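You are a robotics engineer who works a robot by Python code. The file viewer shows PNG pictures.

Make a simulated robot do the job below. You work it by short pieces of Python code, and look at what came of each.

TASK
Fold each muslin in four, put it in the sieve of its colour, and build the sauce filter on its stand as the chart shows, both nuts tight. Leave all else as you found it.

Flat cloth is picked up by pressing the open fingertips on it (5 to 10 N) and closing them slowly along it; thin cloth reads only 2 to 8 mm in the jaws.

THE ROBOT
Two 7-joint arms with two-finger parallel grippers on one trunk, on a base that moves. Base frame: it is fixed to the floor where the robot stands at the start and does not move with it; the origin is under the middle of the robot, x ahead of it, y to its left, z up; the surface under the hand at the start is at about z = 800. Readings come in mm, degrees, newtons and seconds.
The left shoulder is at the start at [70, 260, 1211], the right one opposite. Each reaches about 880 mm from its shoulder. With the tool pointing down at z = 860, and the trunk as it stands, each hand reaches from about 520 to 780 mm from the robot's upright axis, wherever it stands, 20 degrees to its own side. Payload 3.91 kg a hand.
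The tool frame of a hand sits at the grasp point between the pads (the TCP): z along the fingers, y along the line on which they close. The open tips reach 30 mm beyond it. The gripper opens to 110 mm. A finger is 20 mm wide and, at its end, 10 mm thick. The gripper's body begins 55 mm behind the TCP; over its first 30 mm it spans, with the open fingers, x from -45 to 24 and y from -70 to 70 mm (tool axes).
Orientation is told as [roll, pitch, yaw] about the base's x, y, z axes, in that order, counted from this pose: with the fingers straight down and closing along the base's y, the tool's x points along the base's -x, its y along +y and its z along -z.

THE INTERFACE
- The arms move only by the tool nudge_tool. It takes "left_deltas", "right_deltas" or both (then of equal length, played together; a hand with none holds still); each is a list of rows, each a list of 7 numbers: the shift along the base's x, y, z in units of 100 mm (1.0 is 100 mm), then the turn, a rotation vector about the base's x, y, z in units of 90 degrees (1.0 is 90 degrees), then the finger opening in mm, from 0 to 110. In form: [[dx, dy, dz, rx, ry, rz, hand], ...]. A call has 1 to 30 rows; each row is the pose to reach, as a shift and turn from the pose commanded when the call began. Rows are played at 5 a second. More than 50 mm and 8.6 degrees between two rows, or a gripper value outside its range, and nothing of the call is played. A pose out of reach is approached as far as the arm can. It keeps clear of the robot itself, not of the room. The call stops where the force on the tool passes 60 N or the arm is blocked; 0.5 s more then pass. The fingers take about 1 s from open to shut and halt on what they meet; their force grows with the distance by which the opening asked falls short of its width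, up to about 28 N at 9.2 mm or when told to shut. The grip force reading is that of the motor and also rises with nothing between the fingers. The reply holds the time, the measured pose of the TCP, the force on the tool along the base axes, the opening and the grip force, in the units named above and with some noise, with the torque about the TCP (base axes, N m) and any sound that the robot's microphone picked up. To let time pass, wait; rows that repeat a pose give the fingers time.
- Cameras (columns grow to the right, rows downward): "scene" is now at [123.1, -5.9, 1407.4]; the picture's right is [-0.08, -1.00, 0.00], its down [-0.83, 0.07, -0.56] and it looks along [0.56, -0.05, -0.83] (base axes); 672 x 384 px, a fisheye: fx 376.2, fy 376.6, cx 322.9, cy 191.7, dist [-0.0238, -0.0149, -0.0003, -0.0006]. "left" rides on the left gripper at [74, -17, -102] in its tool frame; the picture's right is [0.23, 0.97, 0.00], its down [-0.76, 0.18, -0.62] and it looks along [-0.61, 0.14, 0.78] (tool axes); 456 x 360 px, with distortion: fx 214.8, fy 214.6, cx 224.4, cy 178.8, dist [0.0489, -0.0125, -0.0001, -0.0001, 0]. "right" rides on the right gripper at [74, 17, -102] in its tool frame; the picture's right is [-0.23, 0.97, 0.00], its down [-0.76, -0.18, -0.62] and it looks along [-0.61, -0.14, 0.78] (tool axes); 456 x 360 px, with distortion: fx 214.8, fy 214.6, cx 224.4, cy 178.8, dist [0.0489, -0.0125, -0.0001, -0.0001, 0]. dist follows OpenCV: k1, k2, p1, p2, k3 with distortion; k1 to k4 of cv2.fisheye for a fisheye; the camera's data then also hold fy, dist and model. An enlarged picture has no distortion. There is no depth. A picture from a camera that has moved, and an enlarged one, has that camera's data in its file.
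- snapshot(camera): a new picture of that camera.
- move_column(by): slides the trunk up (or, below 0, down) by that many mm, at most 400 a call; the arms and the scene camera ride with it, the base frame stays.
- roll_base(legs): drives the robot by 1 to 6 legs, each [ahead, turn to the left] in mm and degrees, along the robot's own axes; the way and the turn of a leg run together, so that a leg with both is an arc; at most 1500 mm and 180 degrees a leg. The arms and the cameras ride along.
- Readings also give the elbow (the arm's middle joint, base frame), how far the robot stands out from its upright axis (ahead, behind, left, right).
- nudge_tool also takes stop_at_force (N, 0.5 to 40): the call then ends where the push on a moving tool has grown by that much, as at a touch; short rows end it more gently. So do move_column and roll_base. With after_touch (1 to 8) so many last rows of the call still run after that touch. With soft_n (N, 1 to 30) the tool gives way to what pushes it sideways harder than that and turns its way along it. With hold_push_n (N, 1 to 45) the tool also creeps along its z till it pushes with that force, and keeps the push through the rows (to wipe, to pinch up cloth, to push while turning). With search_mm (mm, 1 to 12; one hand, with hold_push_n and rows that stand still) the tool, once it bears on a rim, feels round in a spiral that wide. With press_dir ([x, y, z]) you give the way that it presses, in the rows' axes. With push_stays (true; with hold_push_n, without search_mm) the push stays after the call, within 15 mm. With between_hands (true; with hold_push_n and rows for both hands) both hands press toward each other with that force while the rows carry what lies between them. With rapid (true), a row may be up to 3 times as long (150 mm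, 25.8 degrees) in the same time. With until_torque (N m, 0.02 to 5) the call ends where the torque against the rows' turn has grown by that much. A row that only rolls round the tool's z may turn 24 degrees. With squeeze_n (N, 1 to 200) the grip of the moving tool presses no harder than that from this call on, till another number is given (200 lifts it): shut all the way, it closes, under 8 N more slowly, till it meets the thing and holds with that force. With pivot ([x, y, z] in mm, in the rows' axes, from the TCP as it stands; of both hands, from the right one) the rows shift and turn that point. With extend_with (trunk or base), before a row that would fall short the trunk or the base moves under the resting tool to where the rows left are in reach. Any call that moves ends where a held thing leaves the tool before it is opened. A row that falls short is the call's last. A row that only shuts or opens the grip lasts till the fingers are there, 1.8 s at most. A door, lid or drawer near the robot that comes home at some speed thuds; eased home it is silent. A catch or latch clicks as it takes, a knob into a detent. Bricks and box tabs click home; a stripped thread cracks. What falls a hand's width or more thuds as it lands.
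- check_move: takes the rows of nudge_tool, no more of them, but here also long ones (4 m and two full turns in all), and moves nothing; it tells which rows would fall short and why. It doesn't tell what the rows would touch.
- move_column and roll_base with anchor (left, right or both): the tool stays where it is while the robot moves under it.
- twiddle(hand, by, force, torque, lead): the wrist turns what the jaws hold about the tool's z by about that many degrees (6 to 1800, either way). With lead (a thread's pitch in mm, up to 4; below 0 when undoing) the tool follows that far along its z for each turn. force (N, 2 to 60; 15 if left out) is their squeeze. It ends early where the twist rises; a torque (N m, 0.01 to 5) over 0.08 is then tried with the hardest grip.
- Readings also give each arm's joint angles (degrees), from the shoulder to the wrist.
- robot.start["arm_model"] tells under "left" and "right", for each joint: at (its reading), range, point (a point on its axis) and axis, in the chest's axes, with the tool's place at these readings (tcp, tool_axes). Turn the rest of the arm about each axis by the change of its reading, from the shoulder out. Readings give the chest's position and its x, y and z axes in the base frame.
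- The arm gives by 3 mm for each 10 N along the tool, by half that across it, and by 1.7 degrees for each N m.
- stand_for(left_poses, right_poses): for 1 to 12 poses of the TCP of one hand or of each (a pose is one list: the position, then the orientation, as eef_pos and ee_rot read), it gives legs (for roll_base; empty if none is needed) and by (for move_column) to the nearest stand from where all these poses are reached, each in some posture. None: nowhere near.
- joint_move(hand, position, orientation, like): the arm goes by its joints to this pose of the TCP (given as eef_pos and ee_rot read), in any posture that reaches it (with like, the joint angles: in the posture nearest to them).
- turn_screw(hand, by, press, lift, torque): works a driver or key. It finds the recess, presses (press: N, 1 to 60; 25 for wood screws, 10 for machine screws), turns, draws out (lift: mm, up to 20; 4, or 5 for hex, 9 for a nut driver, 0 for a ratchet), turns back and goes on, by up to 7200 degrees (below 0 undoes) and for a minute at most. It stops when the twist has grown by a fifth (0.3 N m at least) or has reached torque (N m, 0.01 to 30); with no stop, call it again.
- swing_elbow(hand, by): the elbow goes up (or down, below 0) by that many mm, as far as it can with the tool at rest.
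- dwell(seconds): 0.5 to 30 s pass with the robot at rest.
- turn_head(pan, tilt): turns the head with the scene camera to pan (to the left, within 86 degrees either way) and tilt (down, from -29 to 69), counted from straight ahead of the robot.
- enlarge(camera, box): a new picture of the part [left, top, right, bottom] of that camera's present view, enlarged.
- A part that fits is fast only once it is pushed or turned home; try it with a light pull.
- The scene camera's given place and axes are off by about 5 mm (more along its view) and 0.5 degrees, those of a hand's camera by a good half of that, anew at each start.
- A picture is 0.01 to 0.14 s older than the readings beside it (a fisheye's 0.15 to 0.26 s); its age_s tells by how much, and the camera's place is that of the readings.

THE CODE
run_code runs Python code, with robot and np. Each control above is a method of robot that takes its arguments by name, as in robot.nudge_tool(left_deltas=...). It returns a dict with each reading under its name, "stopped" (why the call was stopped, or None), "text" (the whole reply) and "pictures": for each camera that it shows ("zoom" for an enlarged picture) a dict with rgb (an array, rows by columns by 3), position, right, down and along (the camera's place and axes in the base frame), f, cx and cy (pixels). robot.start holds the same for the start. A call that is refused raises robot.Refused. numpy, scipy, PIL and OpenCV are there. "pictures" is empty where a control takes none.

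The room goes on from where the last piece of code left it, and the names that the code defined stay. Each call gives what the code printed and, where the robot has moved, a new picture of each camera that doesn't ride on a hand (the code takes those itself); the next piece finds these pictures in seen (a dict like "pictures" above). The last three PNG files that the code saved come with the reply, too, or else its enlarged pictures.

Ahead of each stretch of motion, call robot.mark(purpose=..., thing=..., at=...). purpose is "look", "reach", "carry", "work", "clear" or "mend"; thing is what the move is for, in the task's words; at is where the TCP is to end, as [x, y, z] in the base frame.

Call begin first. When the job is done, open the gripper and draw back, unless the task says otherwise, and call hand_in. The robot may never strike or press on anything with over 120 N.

Request:
begin()

```text
The code runs in /workdir/runs/start0.
time: 0.0
left_eef_pos: [544.0, 184.2, 1068.6]
left_ee_rot: [0.0, 0.1, 0.0]
left_wrist_force: [0.0, 0.0, 0.0]
left_torque: [0.0, 0.0, 0.0]
left_opening: 110.0
left_finger_force: 0.1
left_joint angles: [116.6, 22.0, -110.6, 95.8, -77.6, 23.5, 161.8]
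left_elbow: [398.0, 375.0, 1364.0]
right_eef_pos: [487.5, -260.3, 1037.4]
right_ee_rot: [0.0, 0.1, 0.0]
right_wrist_force: [0.0, 0.0, 0.0]
right_torque: [0.0, 0.0, 0.0]
right_opening: 110.0
right_finger_force: 0.0
right_joint angles: [115.4, 36.6, -110.1, 113.3, -77.9, 16.8, 164.9]
right_elbow: [365.0, -462.0, 1339.0]
trunk travel left (down, up): [-721.0, 219.0]
robot x, y, heading: [-0.3, 0.3, 0.2]
stands out: [590.0, 280.0, 450.0, 540.0]
chest position: [0.2, 0.0, 1211.4]
chest axes: [[1.0, 0.0, -0.0002], [0.0, 1.0, 0.0001], [0.0002, -0.0001, 1.0]]
head pan, tilt: [-4.6, 55.9]
at 0 s; pictures: scene
```

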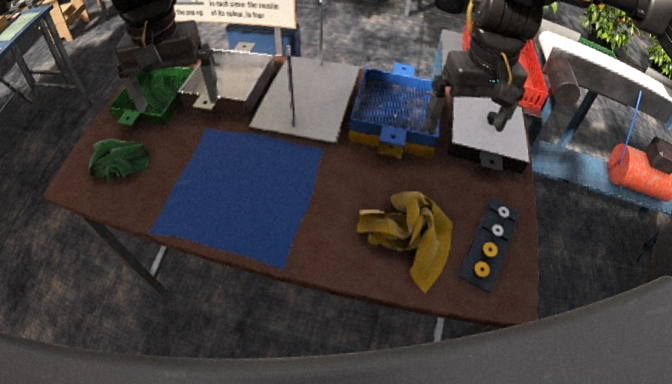

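```python
from PIL import Image
import json
print(robot.start.keys())
print({k:v for k,v in robot.start['pictures']['scene'].items() if k!='rgb'})
def save(p,name,s=1):
    im=Image.fromarray(p['rgb'] if isinstance(p,dict) else p)
    if s!=1: im=im.resize((int(im.width*s),int(im.height*s)),Image.LANCZOS)
    im.save(name)
r=robot.enlarge(camera='scene',box=[160,0,330,80]); save(r['pictures']['zoom'],'a.png');print(r['text'])
r=robot.snapshot(camera='left'); save(r['pictures']['left'],'b.png',2)
r=robot.snapshot(camera='right'); save(r['pictures']['right'],'c.png',2)
print(robot.start['arm_model'])
```

```text
dict_keys(['stopped', 'text', 'time', 'left_eef_pos', 'left_ee_rot', 'left_wrist_force', 'left_torque', 'left_opening', 'left_finger_force', 'left_joint angles', 'left_elbow', 'right_eef_pos', 'right_ee_rot', 'right_wrist_force', 'right_torque', 'right_opening', 'right_finger_force', 'right_joint angles', 'right_elbow', 'trunk travel left (down, up)', 'robot x, y, heading', 'stands out', 'chest position', 'chest axes', 'head pan, tilt', 'pictures', 'arm_model'])
{'position': array([ 123.1,   -5.9, 1407.4]), 'right': array([-0.0806, -0.9967,  0.    ]), 'down': array([-0.8259,  0.0668, -0.5599]), 'along': array([ 0.5581, -0.0451, -0.8286]), 'f': 376.2, 'cx': 322.9, 'cy': 191.7, 'fy': 376.6, 'dist': array([-0.0238, -0.0149, -0.0003, -0.0006]), 'model': 'fisheye', 'age_s': 0.224}
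3.29 times; it has an f, cx and cy of its own
{'left': {'at': [116.58, 22.0, -110.55, 95.77, -77.58, 23.46, 161.82], 'range': [[-66.0, 170.0], [-23.0, 147.0], [-147.0, 147.0], [2.0, 144.0], [-84.0, 84.0], [-115.0, 115.0], [-172.0, 172.0]], 'point': [[69.8, 187.9, 0.1], [69.8, 260.2, 0.1], [163.9, 302.8, 47.2], [398.1, 375.1, 152.3], [514.5, 174.7, 118.7], [543.8, 184.3, 47.5], [543.7, 184.3, -7.5]], 'axis': [[0.0, -1.0, 0.0001], [-0.4477, 0.0001, 0.8942], [-0.8291, -0.3746, -0.4151], [0.3016, 0.3254, -0.8962], [-0.8722, -0.2855, -0.3972], [-0.3112, 0.9503, 0.0003], [0.0011, 0.0, 1.0]], 'slides': [False, False, False, False, False, False, False], 'tcp': [543.5, 184.3, -142.5], 'tool_axes': [[-1.0, 0.0008, 0.0011], [0.0008, 1.0, 0.0], [-0.0011, 0.0, -1.0]]}, 'right': {'at': [115.36, 36.57, -110.07, 113.32, -77.92, 16.81, 164.95], 'range': [[-66.0, 170.0], [-23.0, 147.0], [-147.0, 147.0], [2.0, 144.0], [-84.0, 84.0], [-115.0, 115.0], [-172.0, 172.0]], 'point': [[69.8, -187.7, 0.1], [69.8, -260.1, 0.1], [152.1, -327.7, 39.2], [364.6, -462.1, 128.2], [465.7, -254.3, 90.5], [487.3, -260.1, 16.3], [487.2, -260.2, -38.7]], 'axis': [[0.0, -1.0, 0.0001], [0.4286, -0.0001, -0.9035], [0.7257, -0.5957, 0.3442], [-0.2179, 0.2756, 0.9362], [0.9247, -0.2484, 0.2883], [0.2596, 0.9657, -0.0005], [-0.001, -0.0002, -1.0]], 'slides': [False, False, False, False, False, False, False], 'tcp': [487.1, -260.2, -173.7], 'tool_axes': [[-1.0, -0.0001, 0.001], [-0.0001, 1.0, -0.0002], [-0.001, -0.0002, -1.0]]}}
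at 0 s; pictures: a.png, b.png, c.png
```

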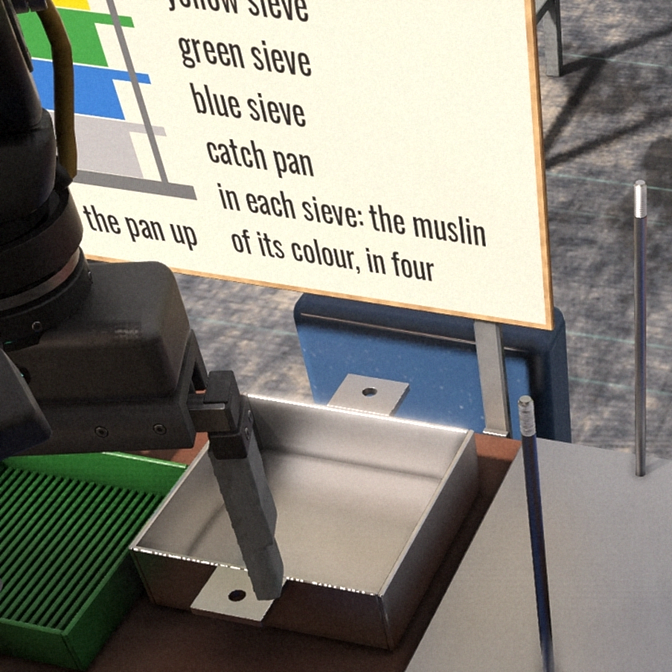

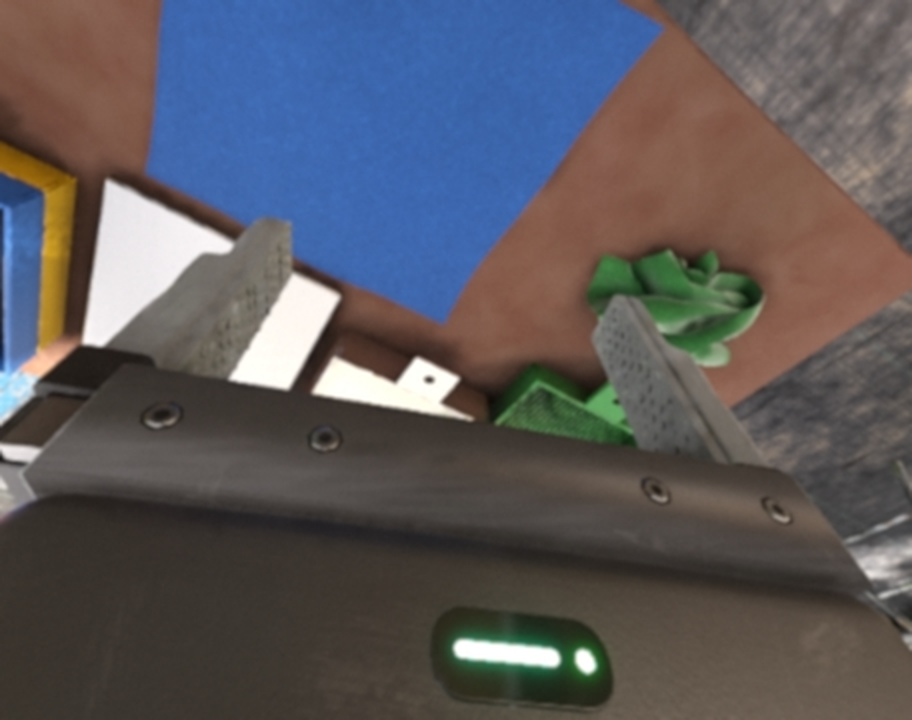

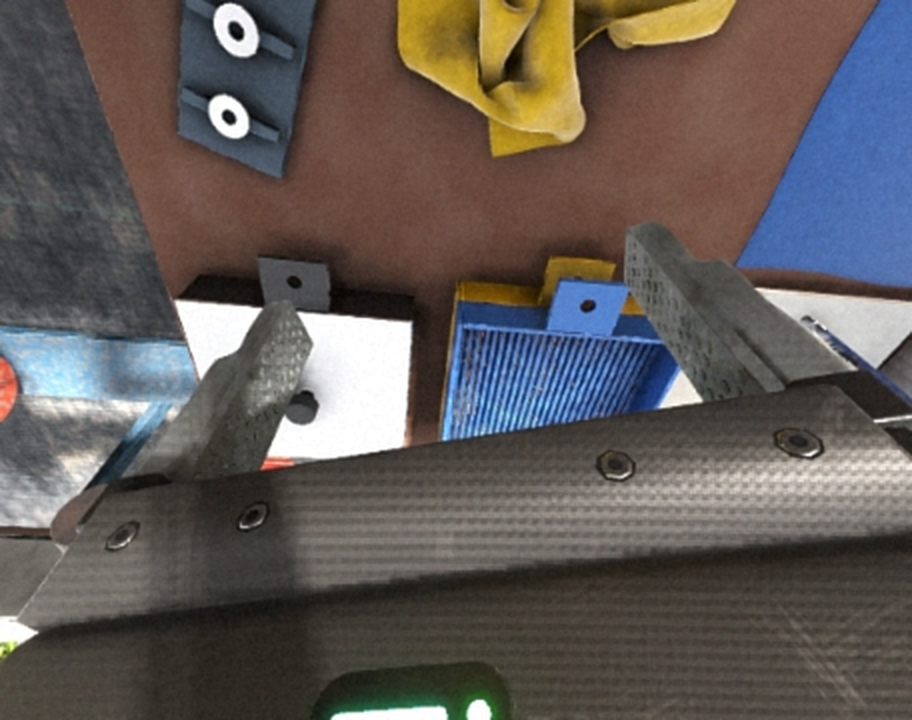

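```python
r=robot.enlarge(camera='scene',box=[330,30,560,200]); save(r['pictures']['zoom'],'a.png');print(r['text'])
r=robot.enlarge(camera='scene',box=[340,170,540,310]); save(r['pictures']['zoom'],'b.png');print(r['text'])
r=robot.enlarge(camera='scene',box=[60,40,260,200]); save(r['pictures']['zoom'],'c.png');print(r['text'])
print({k:v for k,v in r['pictures']['zoom'].items() if k!='rgb'})
```

```text
2.24 times; it has an f, cx and cy of its own
2.77 times; it has an f, cx and cy of its own
2.32 times; it has an f, cx and cy of its own
{'position': array([ 123.1,   -5.9, 1407.4]), 'right': array([-0.0806, -0.9967,  0.    ]), 'down': array([-0.8259,  0.0668, -0.5599]), 'along': array([ 0.5581, -0.0451, -0.8286]), 'f': 871.9, 'cx': 819.1, 'cy': 560.1, 'age_s': 0.224}
at 0 s; pictures: a.png, b.png, c.png
```

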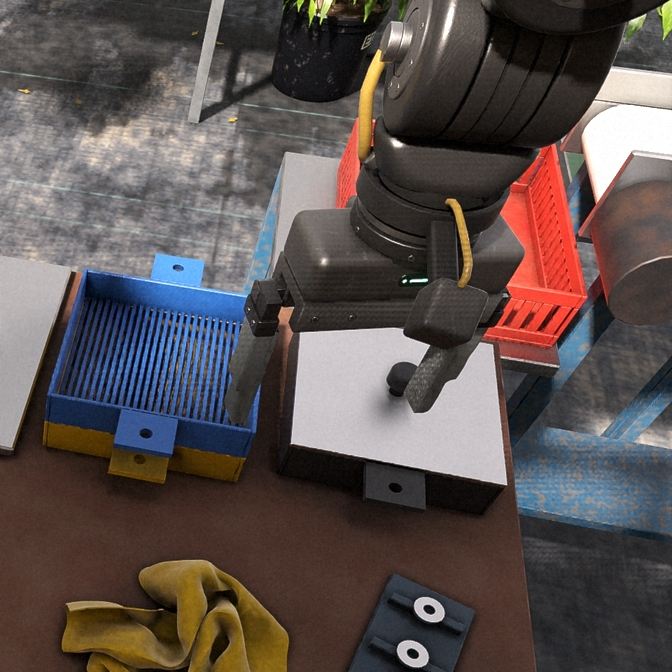

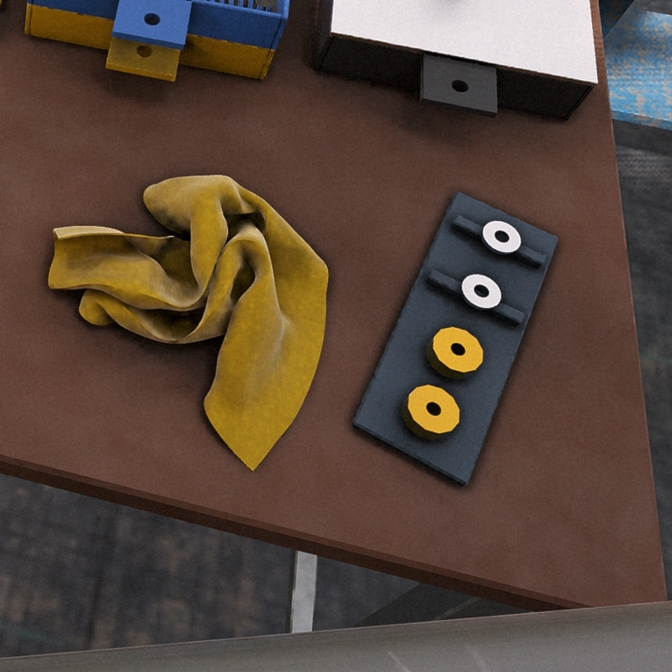

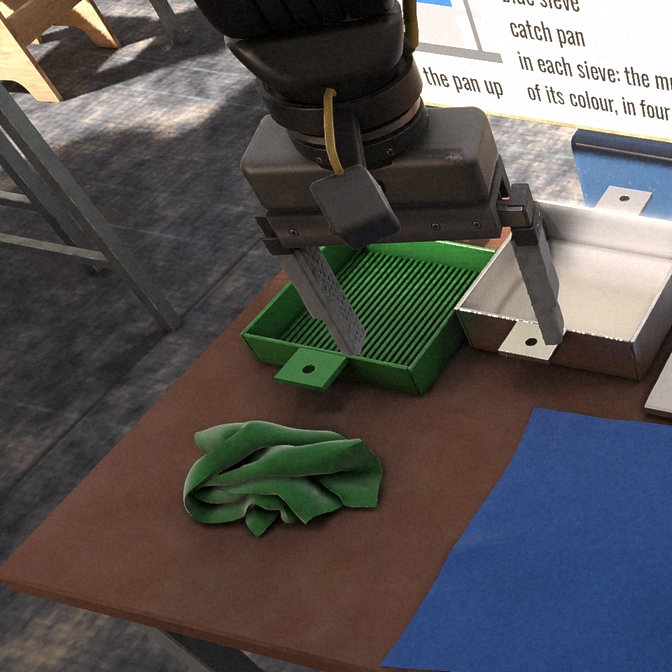

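```python
S0=robot.start['pictures']['scene']
robot.mark(purpose='look',thing='chart',at=[544,184,1069])
r=robot.turn_head(pan=5,tilt=30)
print(r['text'])
```

```text
time: 1.3
left_eef_pos: [544.0, 184.2, 1068.6]
left_ee_rot: [0.0, 0.1, 0.0]
left_wrist_force: [0.0, 0.0, 0.1]
left_torque: [0.0, 0.0, 0.0]
left_opening: 110.0
left_finger_force: 0.2
left_joint angles: [116.6, 22.0, -110.6, 95.8, -77.6, 23.5, 161.8]
left_elbow: [398.0, 375.0, 1364.0]
right_eef_pos: [487.5, -260.3, 1037.4]
right_ee_rot: [0.0, 0.1, 0.0]
right_wrist_force: [0.0, -0.1, -0.1]
right_torque: [0.0, 0.0, 0.0]
right_opening: 110.0
right_finger_force: 0.0
right_joint angles: [115.4, 36.6, -110.1, 113.3, -77.9, 16.8, 164.9]
right_elbow: [365.0, -462.0, 1339.0]
trunk travel left (down, up): [-721.0, 219.0]
robot x, y, heading: [-0.3, 0.3, 0.2]
stands out: [590.0, 280.0, 450.0, 540.0]
chest position: [0.2, 0.0, 1211.4]
chest axes: [[1.0, 0.0, -0.0002], [0.0, 1.0, 0.0001], [0.0002, -0.0001, 1.0]]
head pan, tilt: [5.1, 30.0]
at 1 s; pictures: scene
```

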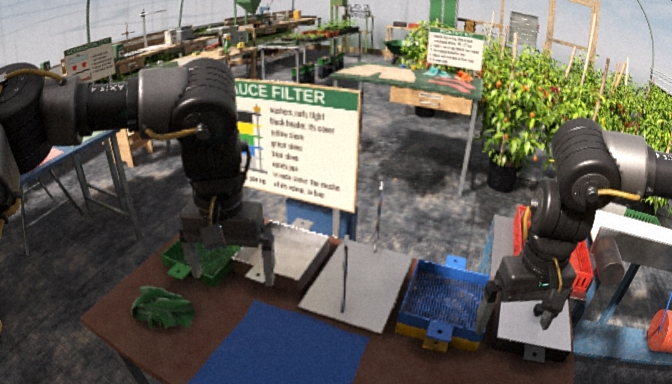

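```python
S1=seen['scene']
r=robot.enlarge(camera='scene',box=[220,70,370,220]); save(r['pictures']['zoom'],'a.png',1.4);print(r['text'])
r=robot.enlarge(camera='scene',box=[280,170,450,340]); save(r['pictures']['zoom'],'b.png',1.4);print(r['text']); Z_stand1=r['pictures']['zoom']
r=robot.enlarge(camera='scene',box=[390,230,590,380]); save(r['pictures']['zoom'],'c.png',1.4);print(r['text']); Z_r1=r['pictures']['zoom']
```

```text
4.22 times; it has an f, cx and cy of its own
3.59 times; it has an f, cx and cy of its own
2.13 times; it has an f, cx and cy of its own
at 1 s; pictures: a.png, b.png, c.png
```

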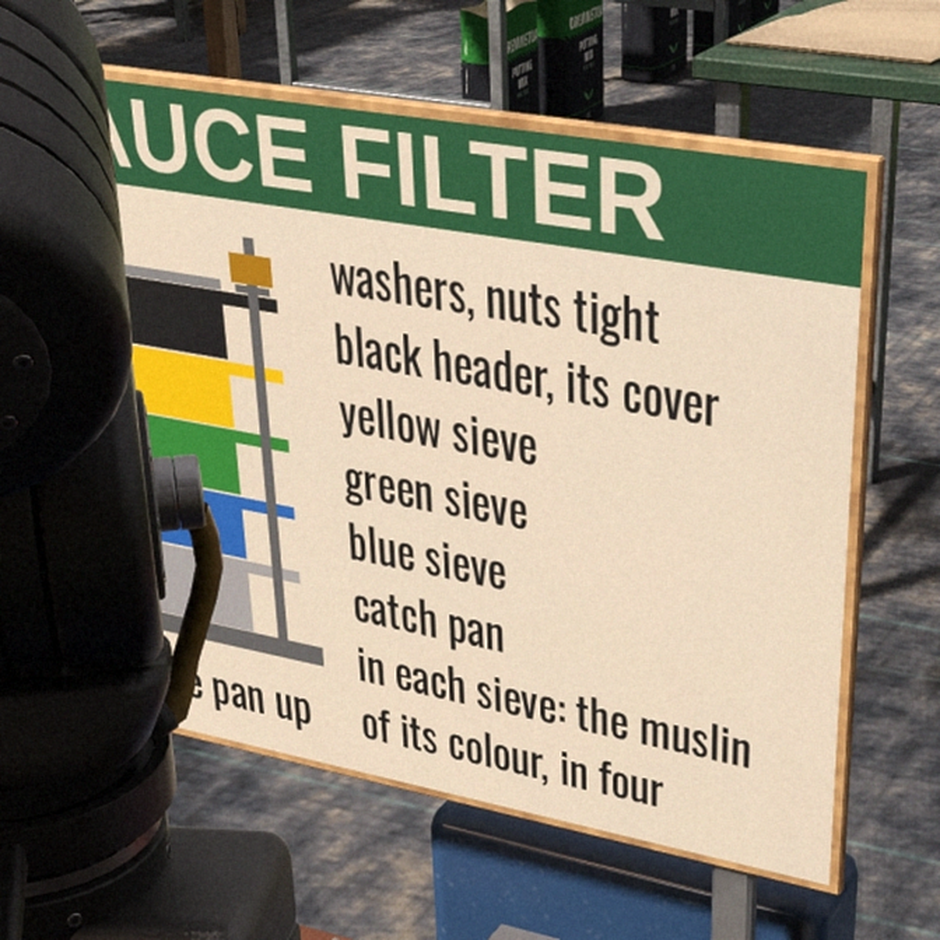

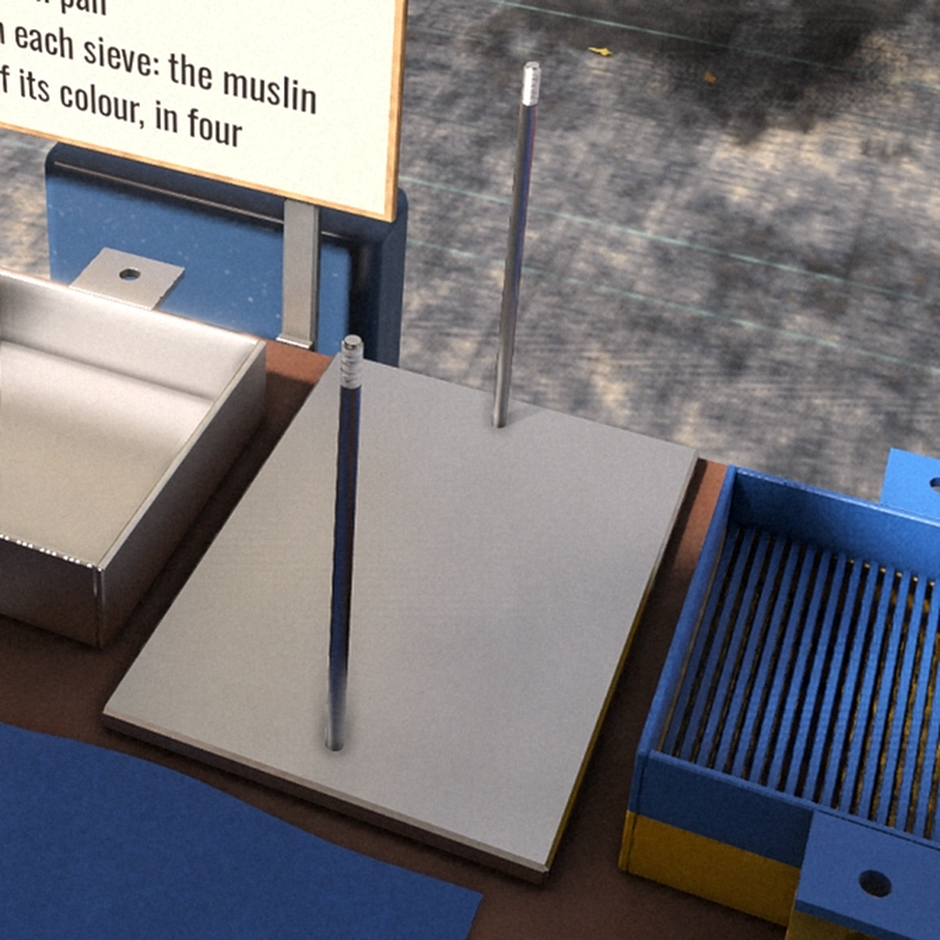

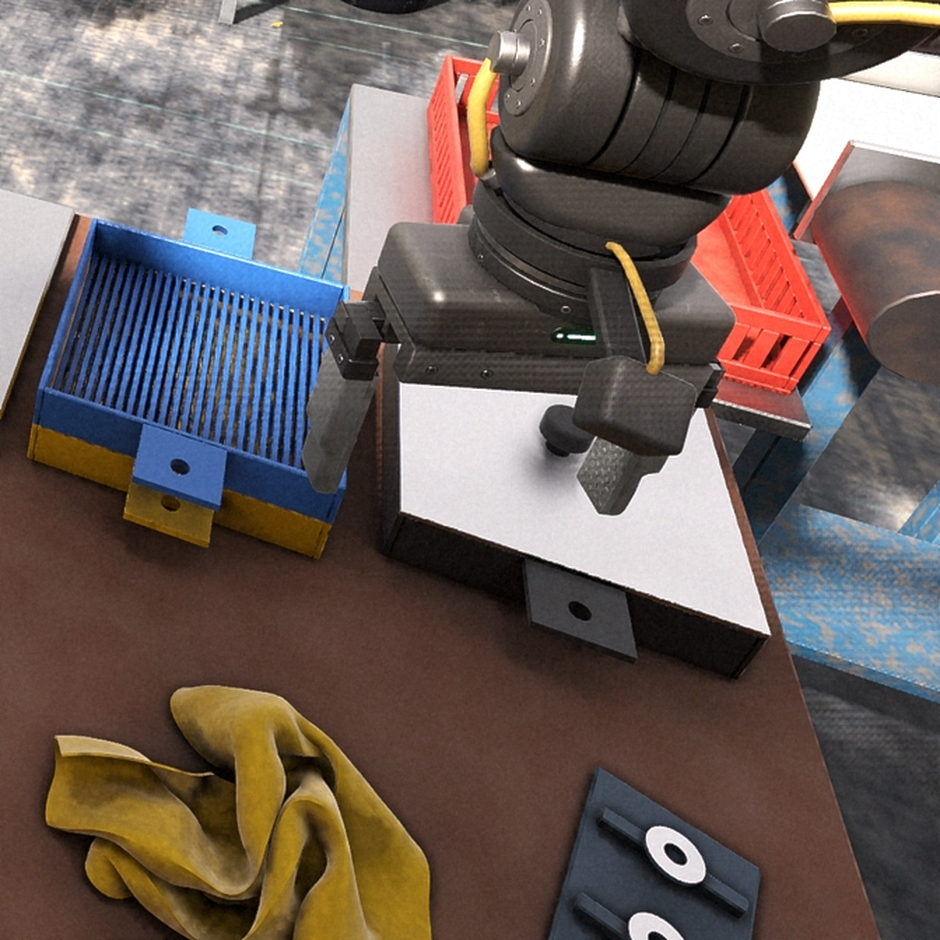

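```python
import cv2
from scipy.spatial.transform import Rotation as Rot
from PIL import ImageDraw
def proj(p,X):
    X=np.atleast_2d(np.asarray(X,float))
    d=X-np.array(p['position'])
    R=np.array([p['right'],p['down'],p['along']],float)
    c=d@R.T
    fx=p['f'];fy=p.get('fy',fx)
    if p.get('model')=='fisheye':
        r=np.hypot(c[:,0],c[:,1]); th=np.arctan2(r,c[:,2]); k=p['dist']
        td=th*(1+k[0]*th**2+k[1]*th**4+k[2]*th**6+k[3]*th**8)
        s=td/np.maximum(r,1e-9); x=c[:,0]*s;y=c[:,1]*s
    else:
        z=np.maximum(c[:,2],1e-6)
        x=c[:,0]/z;y=c[:,1]/z
        if 'dist' in p and p['dist'] is not None:
            k=p['dist'];r2=np.minimum(x*x+y*y,3.0);g=1+k[0]*r2+k[1]*r2**2+k[4]*r2**3
            x,y=x*g+2*k[2]*x*y+k[3]*(r2+2*x*x), y*g+k[2]*(r2+2*y*y)+2*k[3]*x*y
    return np.stack([x*fx+p['cx'],y*fy+p['cy']],1)
def ray(p,uv):
    fx=p['f'];fy=p.get('fy',fx)
    x=(uv[0]-p['cx'])/fx;y=(uv[1]-p['cy'])/fy
    if p.get('model')=='fisheye':
        td=np.hypot(x,y);th=td;k=p['dist']
        for i in range(20): th=td/(1+k[0]*th**2+k[1]*th**4+k[2]*th**6+k[3]*th**8)
        c=np.array([x/max(td,1e-9)*np.sin(th),y/max(td,1e-9)*np.sin(th),np.cos(th)])
    else:
        if 'dist' in p and p['dist'] is not None:
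            k=p['dist'];x0,y0=x,y
            for i in range(20):
                r2=x*x+y*y;g=1+k[0]*r2+k[1]*r2**2+k[4]*r2**3
                x,y=(x0-2*k[2]*x*y-k[3]*(r2+2*x*x))/g,(y0-k[2]*(r2+2*y*y)-2*k[3]*x*y)/g
        c=np.array([x,y,1.])
    R=np.array([p['right'],p['down'],p['along']],float)
    d=c@R
    return np.array(p['position'],float),d/np.linalg.norm(d)
def onz(p,uv,z=800):
    o,d=ray(p,uv);return o+d*(z-o[2])/d[2]
def tri(*obs):
    A=np.zeros((3,3));b=np.zeros(3);rs=[]
    for p,uv in obs:
        o,d=ray(p,uv);M=np.eye(3)-np.outer(d,d);A+=M;b+=M@o;rs.append((o,M))
    X=np.linalg.solve(A,b)
    return X.round(1),[round(float(np.linalg.norm(M@(X-o))),1) for o,M in rs]
def ortho(p,x0,x1,y0,y1,z=800,s=1.0,grid=50,name=None):
    # picture: up=+x, left=+y
    H=int((x1-x0)*s);W=int((y1-y0)*s)
    xs=x1-(np.arange(H)+.5)/s;ys=y1-(np.arange(W)+.5)/s
    XX,YY=np.meshgrid(xs,ys,indexing='ij')
    uv=proj(p,np.stack([XX.ravel(),YY.ravel(),np.full(XX.size,z)],1)).astype(np.float32)
    im=cv2.remap(np.ascontiguousarray(p['rgb']),uv[:,0].reshape(H,W),uv[:,1].reshape(H,W),cv2.INTER_CUBIC)
    if grid:
        ov=im.copy()
        for x in np.arange(np.ceil(x0/grid)*grid,x1,grid):
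            v=int((x1-x)*s);cv2.line(ov,(0,v),(W,v),(255,255,255),1)
        for y in np.arange(np.ceil(y0/grid)*grid,y1,grid):
            u=int((y1-y)*s);cv2.line(ov,(u,0),(u,H),(255,255,255),1)
        im=cv2.addWeighted(ov,.25,im,.75,0)
        for x in np.arange(np.ceil(x0/grid)*grid,x1,grid):
            cv2.putText(im,str(int(x)),(0,int((x1-x)*s)),0,.4,(0,255,255),1)
        for y in np.arange(np.ceil(y0/grid)*grid,y1,grid):
            cv2.putText(im,str(int(y)),(int((y1-y)*s),10),0,.4,(0,255,255),1)
    if name: Image.fromarray(im).save(name)
    return im
ortho(S0,150,950,-600,600,name='a.png');
ortho(S1,150,950,-600,600,name='b.png');
L0=robot.snapshot(camera='left')['pictures']['left'];R0=robot.snapshot(camera='right')['pictures']['right']
print({k:v for k,v in L0.items() if k!='rgb'})
a=ortho(L0,150,950,-600,600);b=ortho(R0,150,950,-600,600)
a[:,600:]=b[:,600:];save(a,'c.png')
print({k:v for k,v in S1.items() if k!='rgb'})
```

```text
{'position': array([ 470. ,  167.4, 1171.6]), 'right': array([-2.267e-01,  9.740e-01,  7.000e-04]), 'down': array([0.7623, 0.1769, 0.6227]), 'along': array([ 0.6064,  0.1416, -0.7824]), 'f': 214.8, 'cx': 224.4, 'cy': 178.8, 'fy': 214.6, 'dist': array([ 0.0489, -0.0125, -0.0001, -0.0001,  0.    ]), 'model': 'radial', 'age_s': 0.095}
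{'position': array([ 143.4,    8.2, 1445.7]), 'right': array([ 8.820e-02, -9.961e-01, -1.000e-04]), 'down': array([-0.4986, -0.0441, -0.8657]), 'along': array([ 0.8623,  0.0764, -0.5006]), 'f': 376.2, 'cx': 322.9, 'cy': 191.7, 'fy': 376.6, 'dist': array([-0.0238, -0.0149, -0.0003, -0.0006]), 'model': 'fisheye', 'age_s': 0.22}
at 1 s; pictures: a.png, b.png, c.png
```

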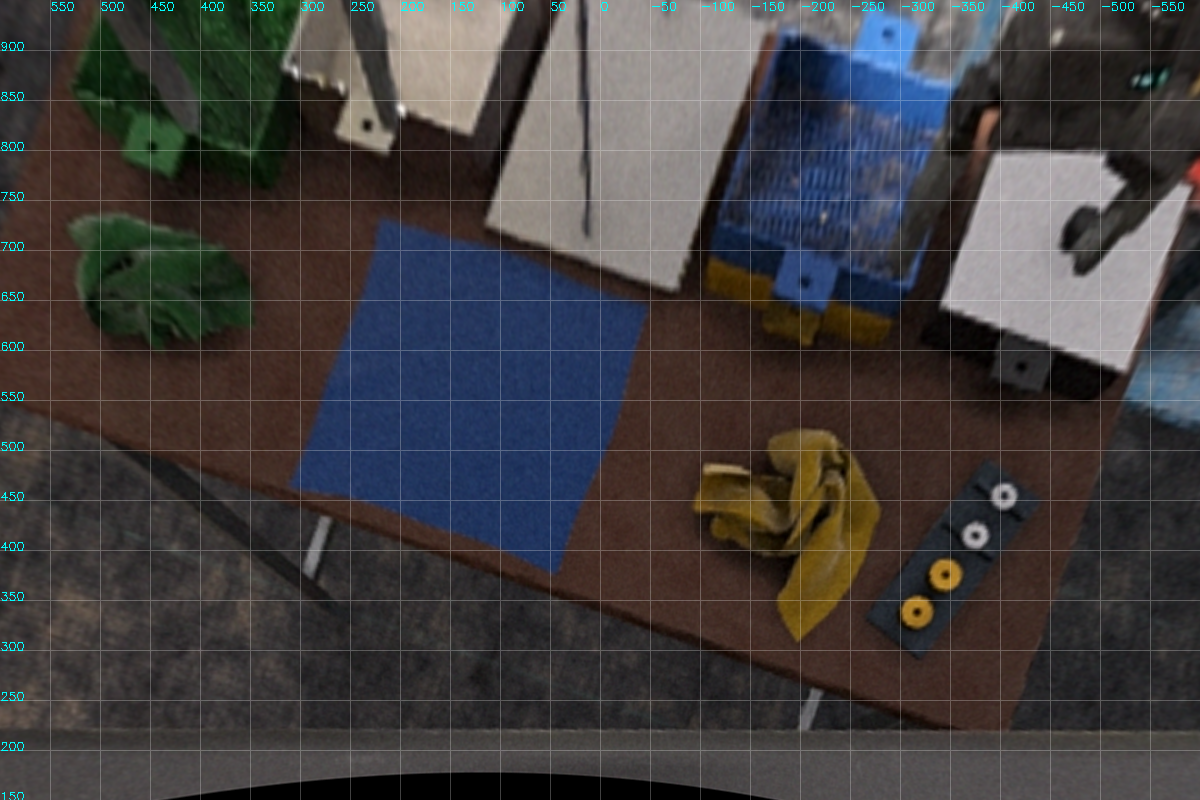

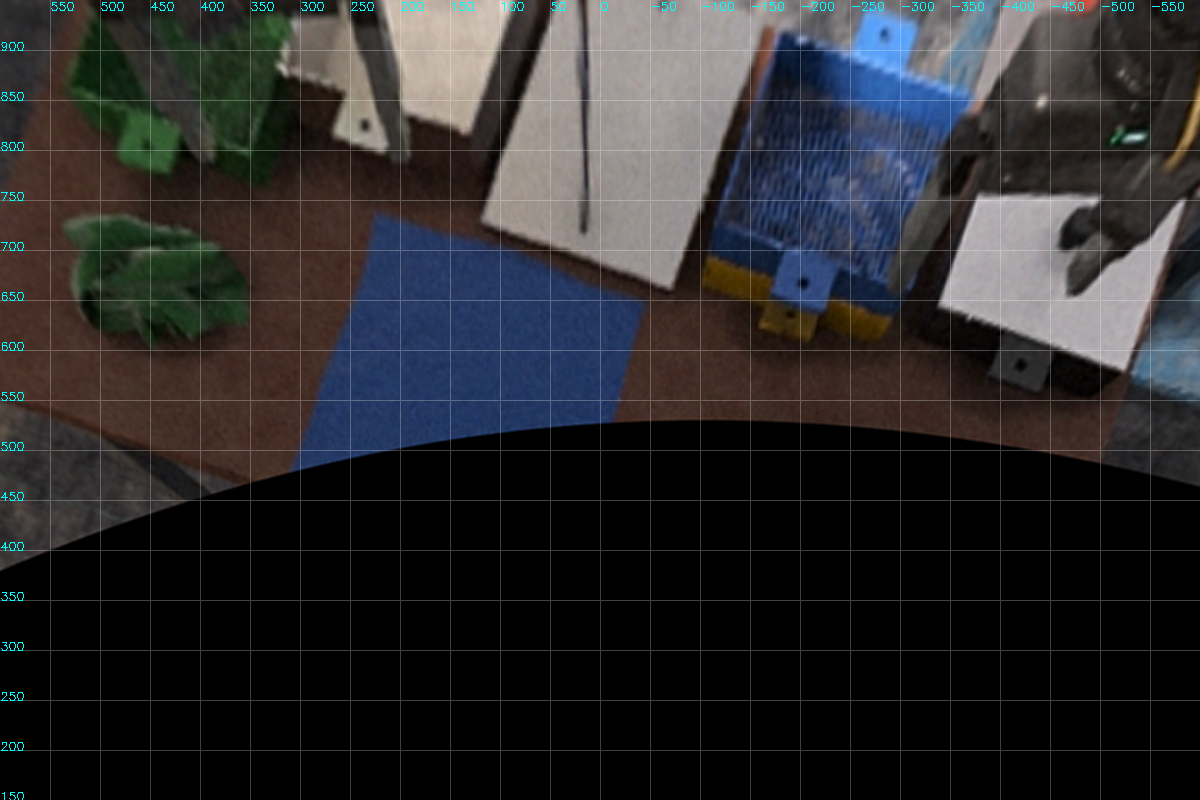

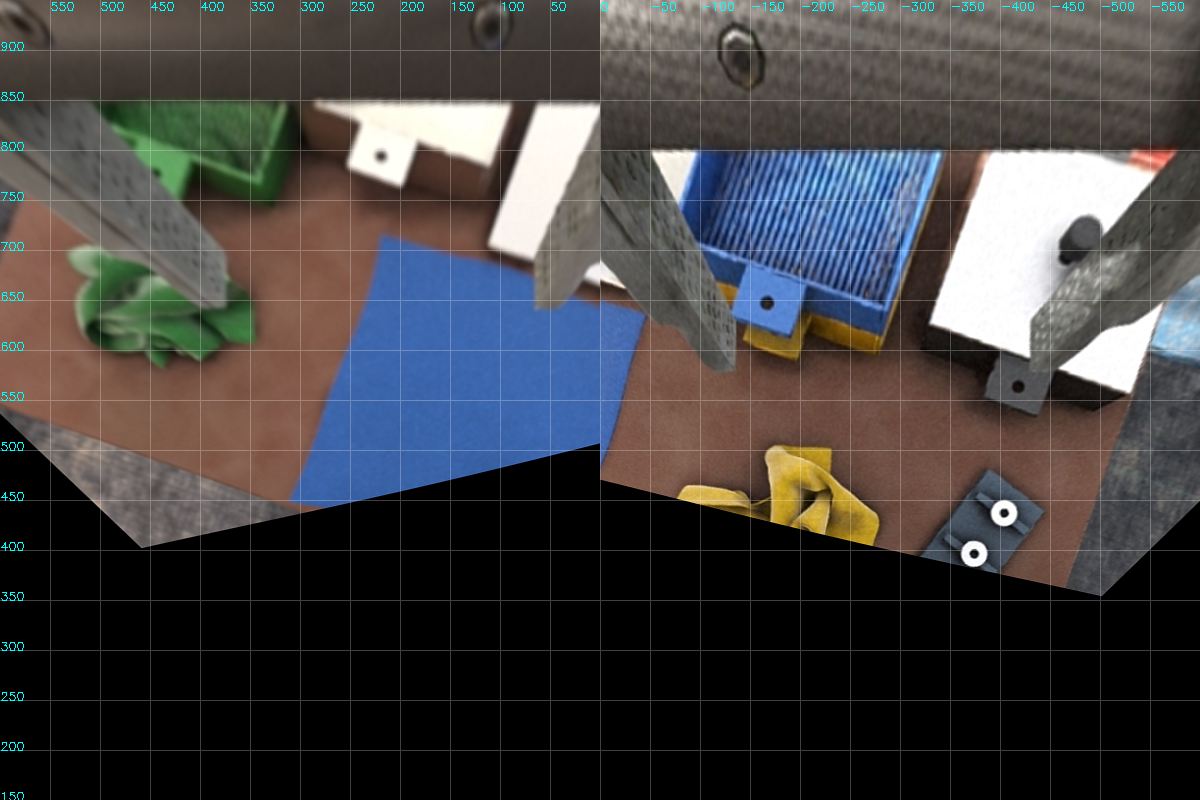

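```python
from scipy.optimize import least_squares
AM=robot.start['arm_model']
RD=np.diag([-1.,1,-1])
def Rt(rpy): return Rot.from_euler('xyz',rpy,degrees=True).as_matrix()@RD
def rpy_of(R): return Rot.from_matrix(R@RD).as_euler('xyz',degrees=True)
def rodr(a,t):
    K=np.array([[0,-a[2],a[1]],[a[2],0,-a[0]],[-a[1],a[0],0]]);return np.eye(3)+np.sin(t)*K+(1-np.cos(t))*K@K
_A={h:(np.array(AM[h]['at']),np.array(AM[h]['point']),np.array([np.array(a)/np.linalg.norm(a) for a in AM[h]['axis']]),np.array(AM[h]['tcp']),np.array(AM[h]['tool_axes']).T,np.array(AM[h]['range'])) for h in AM}
def fk(h,q,full=False):
    at,P,Ax,tcp,TA,rg=_A[h];R=np.eye(3);t=np.zeros(3);pts=[];axs=[]
    for i in range(7):
        pts.append(R@P[i]+t);axs.append(R@Ax[i])
        Ri=rodr(Ax[i],np.radians(q[i]-at[i]));t=t+R@(P[i]-Ri@P[i]);R=R@Ri
    if full: return R@tcp+t,R@TA,np.array(pts),np.array(axs)
    return R@tcp+t,R@TA
def ik(h,p,R,q0=None,margin=3):
    at,P,Ax,tcp,TA,rg=_A[h]
    q=np.array(at if q0 is None else q0,float);lo=rg[:,0]+margin;hi=rg[:,1]-margin;q=np.clip(q,lo+.01,hi-.01);qi=q.copy()
    def f(q):
        x,Rr=fk(h,q);return np.r_[x-p,300*Rot.from_matrix(Rr@R.T).as_rotvec(),0.005*(q-qi)]
    def J(q):
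        x,Rr,pts,axs=fk(h,q,True);k=np.pi/180
        return np.vstack([np.cross(axs,x-pts).T*k,300*axs.T*k,0.005*np.eye(7)])
    s=least_squares(f,q,J,bounds=(lo,hi),max_nfev=60)
    return s.x,np.linalg.norm(s.fun[:6])
import time
t0=time.time()
for dz in [-380,-480,-580]:
    print('tcp below chest',dz,' left, yaw -20; rows x, cols y')
    ys=range(500,-301,-100);print('    ',list(ys))
    for x in range(800,299,-50):
        print(x,[ '  o ' if ik('left',np.array([x,y,dz]),Rt([0,0,-20]))[1]<2 else '  . ' for y in ys].__repr__().replace("'",'').replace(',',''))
print(time.time()-t0)
```

```text
tcp below chest -380  left, yaw -20; rows x, cols y
     [500, 400, 300, 200, 100, 0, -100, -200, -300]
800 [  .    .    .    .    .    .    .    .    . ]
750 [  .    .    .    .    .    .    .    .    . ]
700 [  .    .    o    .    .    .    .    .    . ]
650 [  o    o    o    o    o    .    .    .    . ]
600 [  o    o    o    o    o    o    .    .    . ]
550 [  o    o    o    o    o    o    .    .    . ]
500 [  o    o    o    o    o    o    o    .    . ]
450 [  o    o    o    o    o    o    o    .    . ]
400 [  o    o    o    o    o    .    o    .    . ]
350 [  o    o    o    .    .    .    .    .    . ]
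300 [  o    o    o    .    .    .    .    .    . ]
tcp below chest -480  left, yaw -20; rows x, cols y
     [500, 400, 300, 200, 100, 0, -100, -200, -300]
800 [  .    .    .    .    .    .    .    .    . ]
750 [  .    .    .    .    .    .    .    .    . ]
700 [  .    .    .    .    .    .    .    .    . ]
650 [  .    o    o    o    .    .    .    .    . ]
600 [  o    o    o    o    o    o    .    .    . ]
550 [  o    o    o    o    o    o    .    .    . ]
500 [  o    o    o    o    o    o    .    .    . ]
450 [  o    o    o    o    o    o    o    .    . ]
400 [  o    o    o    o    o    o    o    .    . ]
350 [  o    o    o    o    o    o    o    .    . ]
300 [  o    o    o    o    .    .    .    .    . ]
tcp below chest -580  left, yaw -20; rows x, cols y
     [500, 400, 300, 200, 100, 0, -100, -200, -300]
800 [  .    .    .    .    .    .    .    .    . ]
750 [  .    .    .    .    .    .    .    .    . ]
700 [  .    .    .    .    .    .    .    .    . ]
650 [  .    .    .    .    .    .    .    .    . ]
600 [  .    o    o    o    .    .    .    .    . ]
550 [  o    o    o    o    o    .    .    .    . ]
500 [  o    o    o    o    o    o    .    .    . ]
450 [  o    o    o    o    o    o    o    .    . ]
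400 [  o    o    o    o    o    o    o    .    . ]
350 [  o    o    o    o    o    o    o    .    . ]
300 [  o    o    o    o    o    o    o    .    . ]
6.02206015586853
at 1 s; pictures: none, as the robot has not moved
```

```python
k=1.4
print('front rod base',onz(Z_stand1,(335/k,748/k),810),'rear',onz(Z_stand1,(499/k,426/k),810))
for uv in [(103,712),(549,868),(699,449),(335,355)]: print(onz(Z_stand1,(uv[0]/k,uv[1]/k),810))
def hgt(p,uv,xy):
    o,d=ray(p,uv);t=np.dot(np.array(xy)-o[:2],d[:2])/np.dot(d[:2],d[:2]);return o+d*t
a=onz(Z_stand1,(335/k,748/k),810);b=onz(Z_stand1,(499/k,426/k),810)
print(hgt(Z_stand1,(352/k,340/k),a[:2]),hgt(Z_stand1,(532/k,64/k),b[:2]),np.linalg.norm(a-b),np.degrees(np.arctan2(*(b-a)[1::-1])))
for P in ([[920,-60,1050,0,0,-18]],[[800,80,850,0,0,-18]],[[450,300,828,0,0,-18],[710,220,828,0,0,-18]]):
    r=robot.stand_for(left_poses=P);print(r['text'])
r=robot.stand_for(left_poses=[[450,300,828,0,0,-18],[710,220,828,0,0,-18]],right_poses=[[370,45,828,0,0,-18],[630,-45,828,0,0,-18]]);print(r['text'])
r=robot.check_move(left_deltas=[[-.94,1.16,-2.4,0,0,-.2,50]]);print(r['text'])
r=robot.check_move(left_deltas=[[1.66,.36,-2.4,0,0,-.2,50]]);print(r['text'])
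save(S0['rgb'][190:384,0:560],'a.png',2.2)
```

```text
front rod base [705.8555139   13.42822556 810.        ] rear [926.17817273 -63.31619585 810.        ]
[716.74591543 114.5681233  810.        ]
[653.02992881 -73.75076429 810.        ]
[ 916.73369929 -165.10749186  810.        ]
[979.36519209  24.50652286 810.        ]
[ 705.85823541   13.11690516 1025.27804928] [ 926.17179902  -63.38589066 1025.23551575] 233.30619411060522 -19.204627774670318
legs: [[0.0, 11.3], [382.4, 0.0], [0.0, -26.3]]
by: 0.0
legs: [[0.0, -26.6], [167.7, 0.0], [0.0, 11.6]]
by: 0.0
legs: [[150.0, 0.0]]
by: 0.0
legs: [[75.0, 0.0]]
by: -100.0
every row is in reach
left hand would fall short: row 1 (row 1: joint 3 at its end (1 is at the shoulder); short by 13.0 mm and 1.0 degrees; another posture of the arm reaches the last pose; with extend_with the robot looks for a place from which the rows are in reach)
at 1 s; pictures: scene, a.png
```

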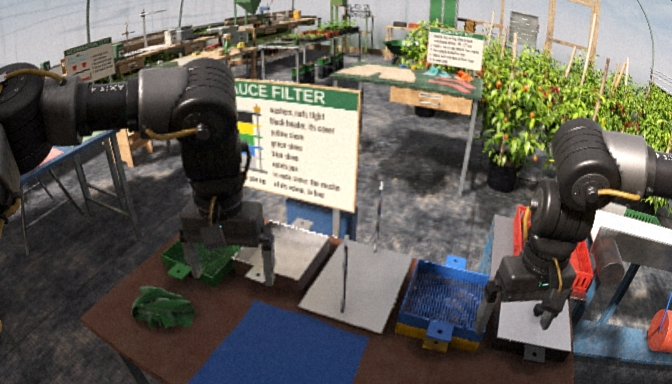

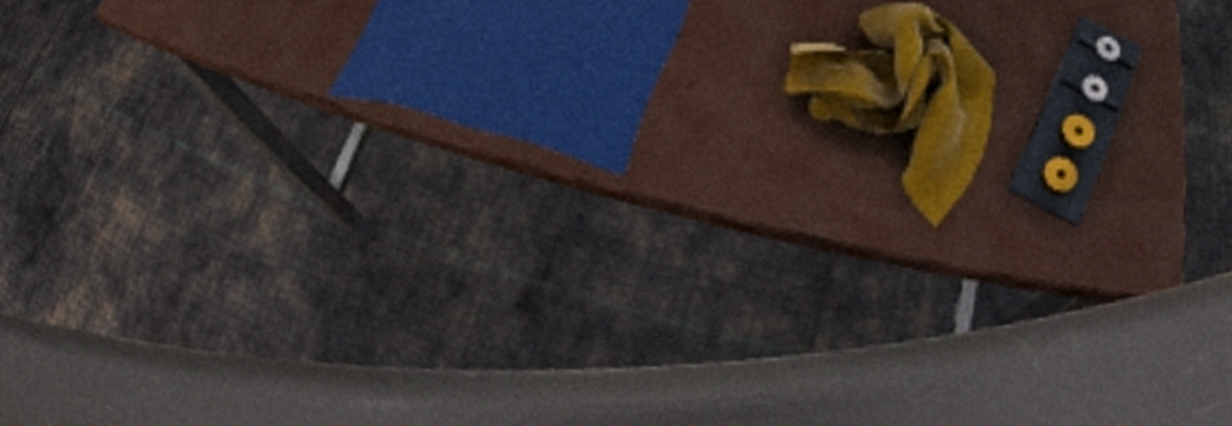

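```python
print('leg foot',onz(S0,(163.6,291),0),'bar',onz(S0,(437,340),0), onz(S0,(0,335),0))
robot.mark(purpose='look',thing='way for the base',at=[544,184,1069])
r=robot.turn_head(pan=75,tilt=48)
```

```text
leg foot [628.41044792 617.54629092   0.        ] bar [ 350.80698604 -464.16692374    0.        ] [ 332.76546332 1613.20687024    0.        ]
at 3 s; pictures: scene
```

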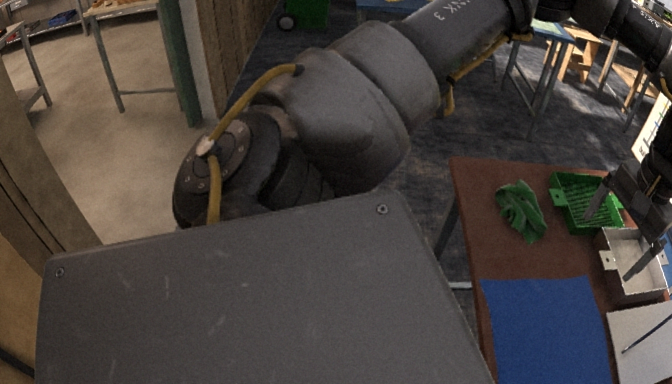

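```python
S2=seen['scene']
print(S2['position'])
for uv in [(195,125),(222,118),(45,178),(100,245),(0,95),(277,10)]: print(uv,onz(S2,uv,0).round(), ray(S2,uv)[1].round(2))
for z in [1280,1300,1320]:
    print(z,[onz(S2,uv,z).round() for uv in [(395,190),(45,262),(490,380),(36,380)]])
print([onz(S2,uv,800).round() for uv in [(450,156),(483,280),(612,277),(480,340)]])
r=robot.enlarge(camera='scene',box=[470,150,672,352]); save(r['pictures']['zoom'],'a.png',1.4); Zg2=r['pictures']['zoom']
r=robot.enlarge(camera='scene',box=[0,0,300,300]); save(r['pictures']['zoom'],'b.png',1.2)
```

```text
[  71.4   78.4 1418.1]
(195, 125) [-241. 2086.    0.] [-0.13  0.81 -0.57]
(222, 118) [ -59. 2102.    0.] [-0.05  0.82 -0.57]
(45, 178) [-1366.  1918.     0.] [-0.53  0.67 -0.52]
(100, 245) [-797. 1255.    0.] [-0.43  0.58 -0.7 ]
(0, 95) [-2778.  3714.     0.] [-0.59  0.75 -0.29]
(277, 10) [ 611. 3967.    0.] [ 0.13  0.93 -0.34]
1280 [array([ 139.,  190., 1280.]), array([ -50.,  189., 1280.]), array([ 141.,   87., 1280.]), array([ -49.,  123., 1280.])]
1300 [array([ 129.,  174., 1300.]), array([ -32.,  173., 1300.]), array([ 131.,   86., 1300.]), array([ -31.,  117., 1300.])]
1320 [array([ 119.,  158., 1320.]), array([ -15.,  157., 1320.]), array([ 121.,   85., 1320.]), array([ -14.,  110., 1320.])]
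[array([560., 650., 800.]), array([460., 309., 800.]), array([795., 184., 800.]), array([395., 197., 800.])]
at 3 s; pictures: a.png, b.png
```

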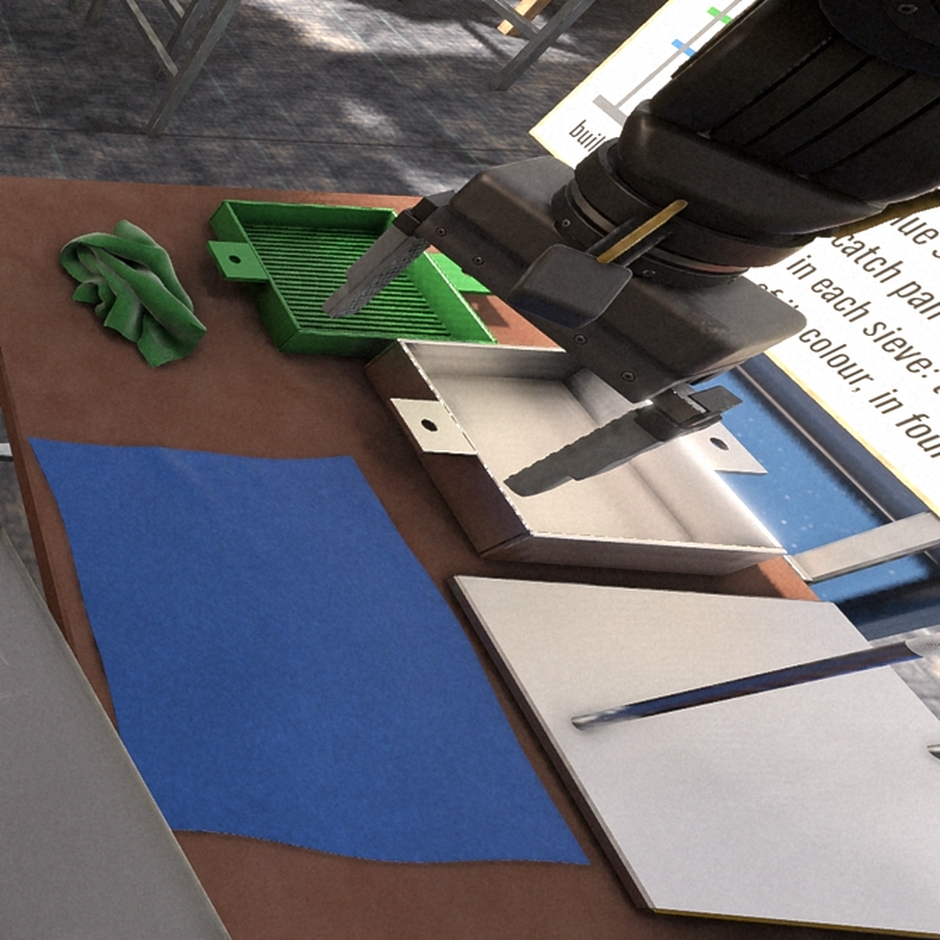

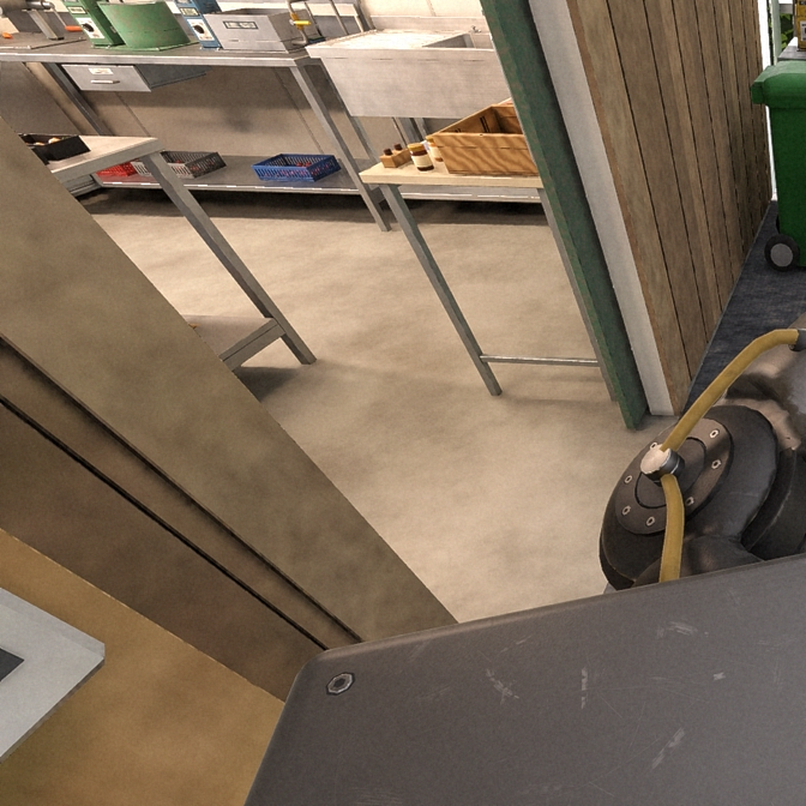

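```python
st=robot.start
def chk(h,poses,dz=0):
    global st
    p0=np.array(st[h+'_eef_pos']);R0_=Rt(st[h+'_ee_rot'])
    rows=[list((np.array(P[:3])-[0,0,dz]-p0)/100)+list(Rot.from_matrix(Rt(P[3:6])@R0_.T).as_rotvec()/(np.pi/2))+[50] for P in poses]
    return robot.check_move(**{h+'_deltas':rows})['text']
for dz in [80,150,210]:
  for yaw in [0,-90]:
    print(dz,yaw,'L',chk('left',[[420,180,900,0,0,yaw],[305,180,828,0,0,yaw],[430,180,950,0,0,yaw],[565,180,830,0,0,yaw]],dz))
    print(dz,yaw,'R',chk('right',[[420,-55,900,0,0,-yaw],[305,-55,828,0,0,-yaw],[430,-55,950,0,0,-yaw],[565,-55,830,0,0,-yaw]],dz))
```

```text
80 0 L left hand would fall short: row 1, 2, 3 (row 1: joint 5, 7 at its end (1 is at the shoulder); short by 128.0 mm and 0.0 degrees; another posture of the arm reaches the last pose; with extend_with the robot looks for a place from which the rows are in reach)
80 0 R right hand would fall short: row 1, 2, 3, 4 (row 1: joint 5, 7 at its end (1 is at the shoulder); short by 240.0 mm and 0.0 degrees; another posture of the arm reaches the last pose; with extend_with the robot looks for a place from which the rows are in reach)
80 -90 L every row is in reach
80 -90 R every row is in reach
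150 0 L every row is in reach
150 0 R right hand would fall short: row 1, 2, 3 (row 1: joint 5, 7 at its end (1 is at the shoulder); short by 270.0 mm and 0.0 degrees; another posture of the arm reaches the last pose; with extend_with the robot looks for a place from which the rows are in reach)
150 -90 L every row is in reach
150 -90 R every row is in reach
210 0 L every row is in reach
210 0 R right hand would fall short: row 1 (row 1: joint 5, 7 at its end (1 is at the shoulder); short by 296.0 mm and 0.0 degrees; another posture of the arm reaches the last pose; with extend_with the robot looks for a place from which the rows are in reach)
210 -90 L every row is in reach
210 -90 R every row is in reach
at 3 s; pictures: scene
```

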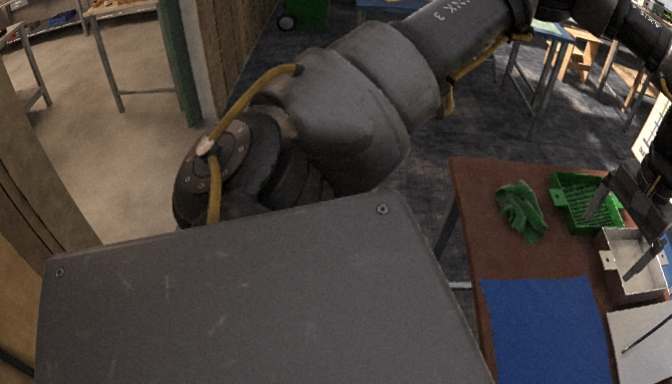

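```python
robot.mark(purpose='reach',thing='blue muslin',at=[700,205,1169])
r=robot.turn_head(pan=0,tilt=60)
r=robot.move_column(by=100)
r=robot.roll_base(legs=[[0,58.9],[243,0],[0,-78.2]])
st=r;print(r['text'])
```

```text
time: 14.9
left_eef_pos: [699.1, 210.8, 1168.8]
left_ee_rot: [0.0, 0.1, -19.3]
left_wrist_force: [-0.1, -0.3, 0.1]
left_torque: [0.05, -0.01, 0.01]
left_opening: 110.0
left_finger_force: 0.1
left_joint angles: [116.4, 22.0, -110.2, 95.7, -77.9, 23.3, 161.7]
left_elbow: [625.0, 439.0, 1463.0]
right_eef_pos: [499.2, -189.9, 1137.3]
right_ee_rot: [0.0, 0.1, -19.2]
right_wrist_force: [-0.2, -0.3, -0.1]
right_torque: [0.05, -0.03, -0.01]
right_opening: 110.0
right_finger_force: 0.1
right_joint angles: [115.3, 36.5, -110.0, 113.3, -77.9, 16.8, 165.0]
right_elbow: [317.0, -341.0, 1439.0]
trunk travel left (down, up): [-822.0, 118.0]
robot x, y, heading: [125.1, 216.1, -19.3]
stands out: [590.0, 280.0, 450.0, 540.0]
chest position: [125.0, 216.2, 1311.7]
chest axes: [[0.9441, -0.3298, -0.0003], [0.3298, 0.9441, -0.0003], [0.0004, 0.0001, 1.0]]
head pan, tilt: [0.0, 60.0]
at 15 s; pictures: scene
```

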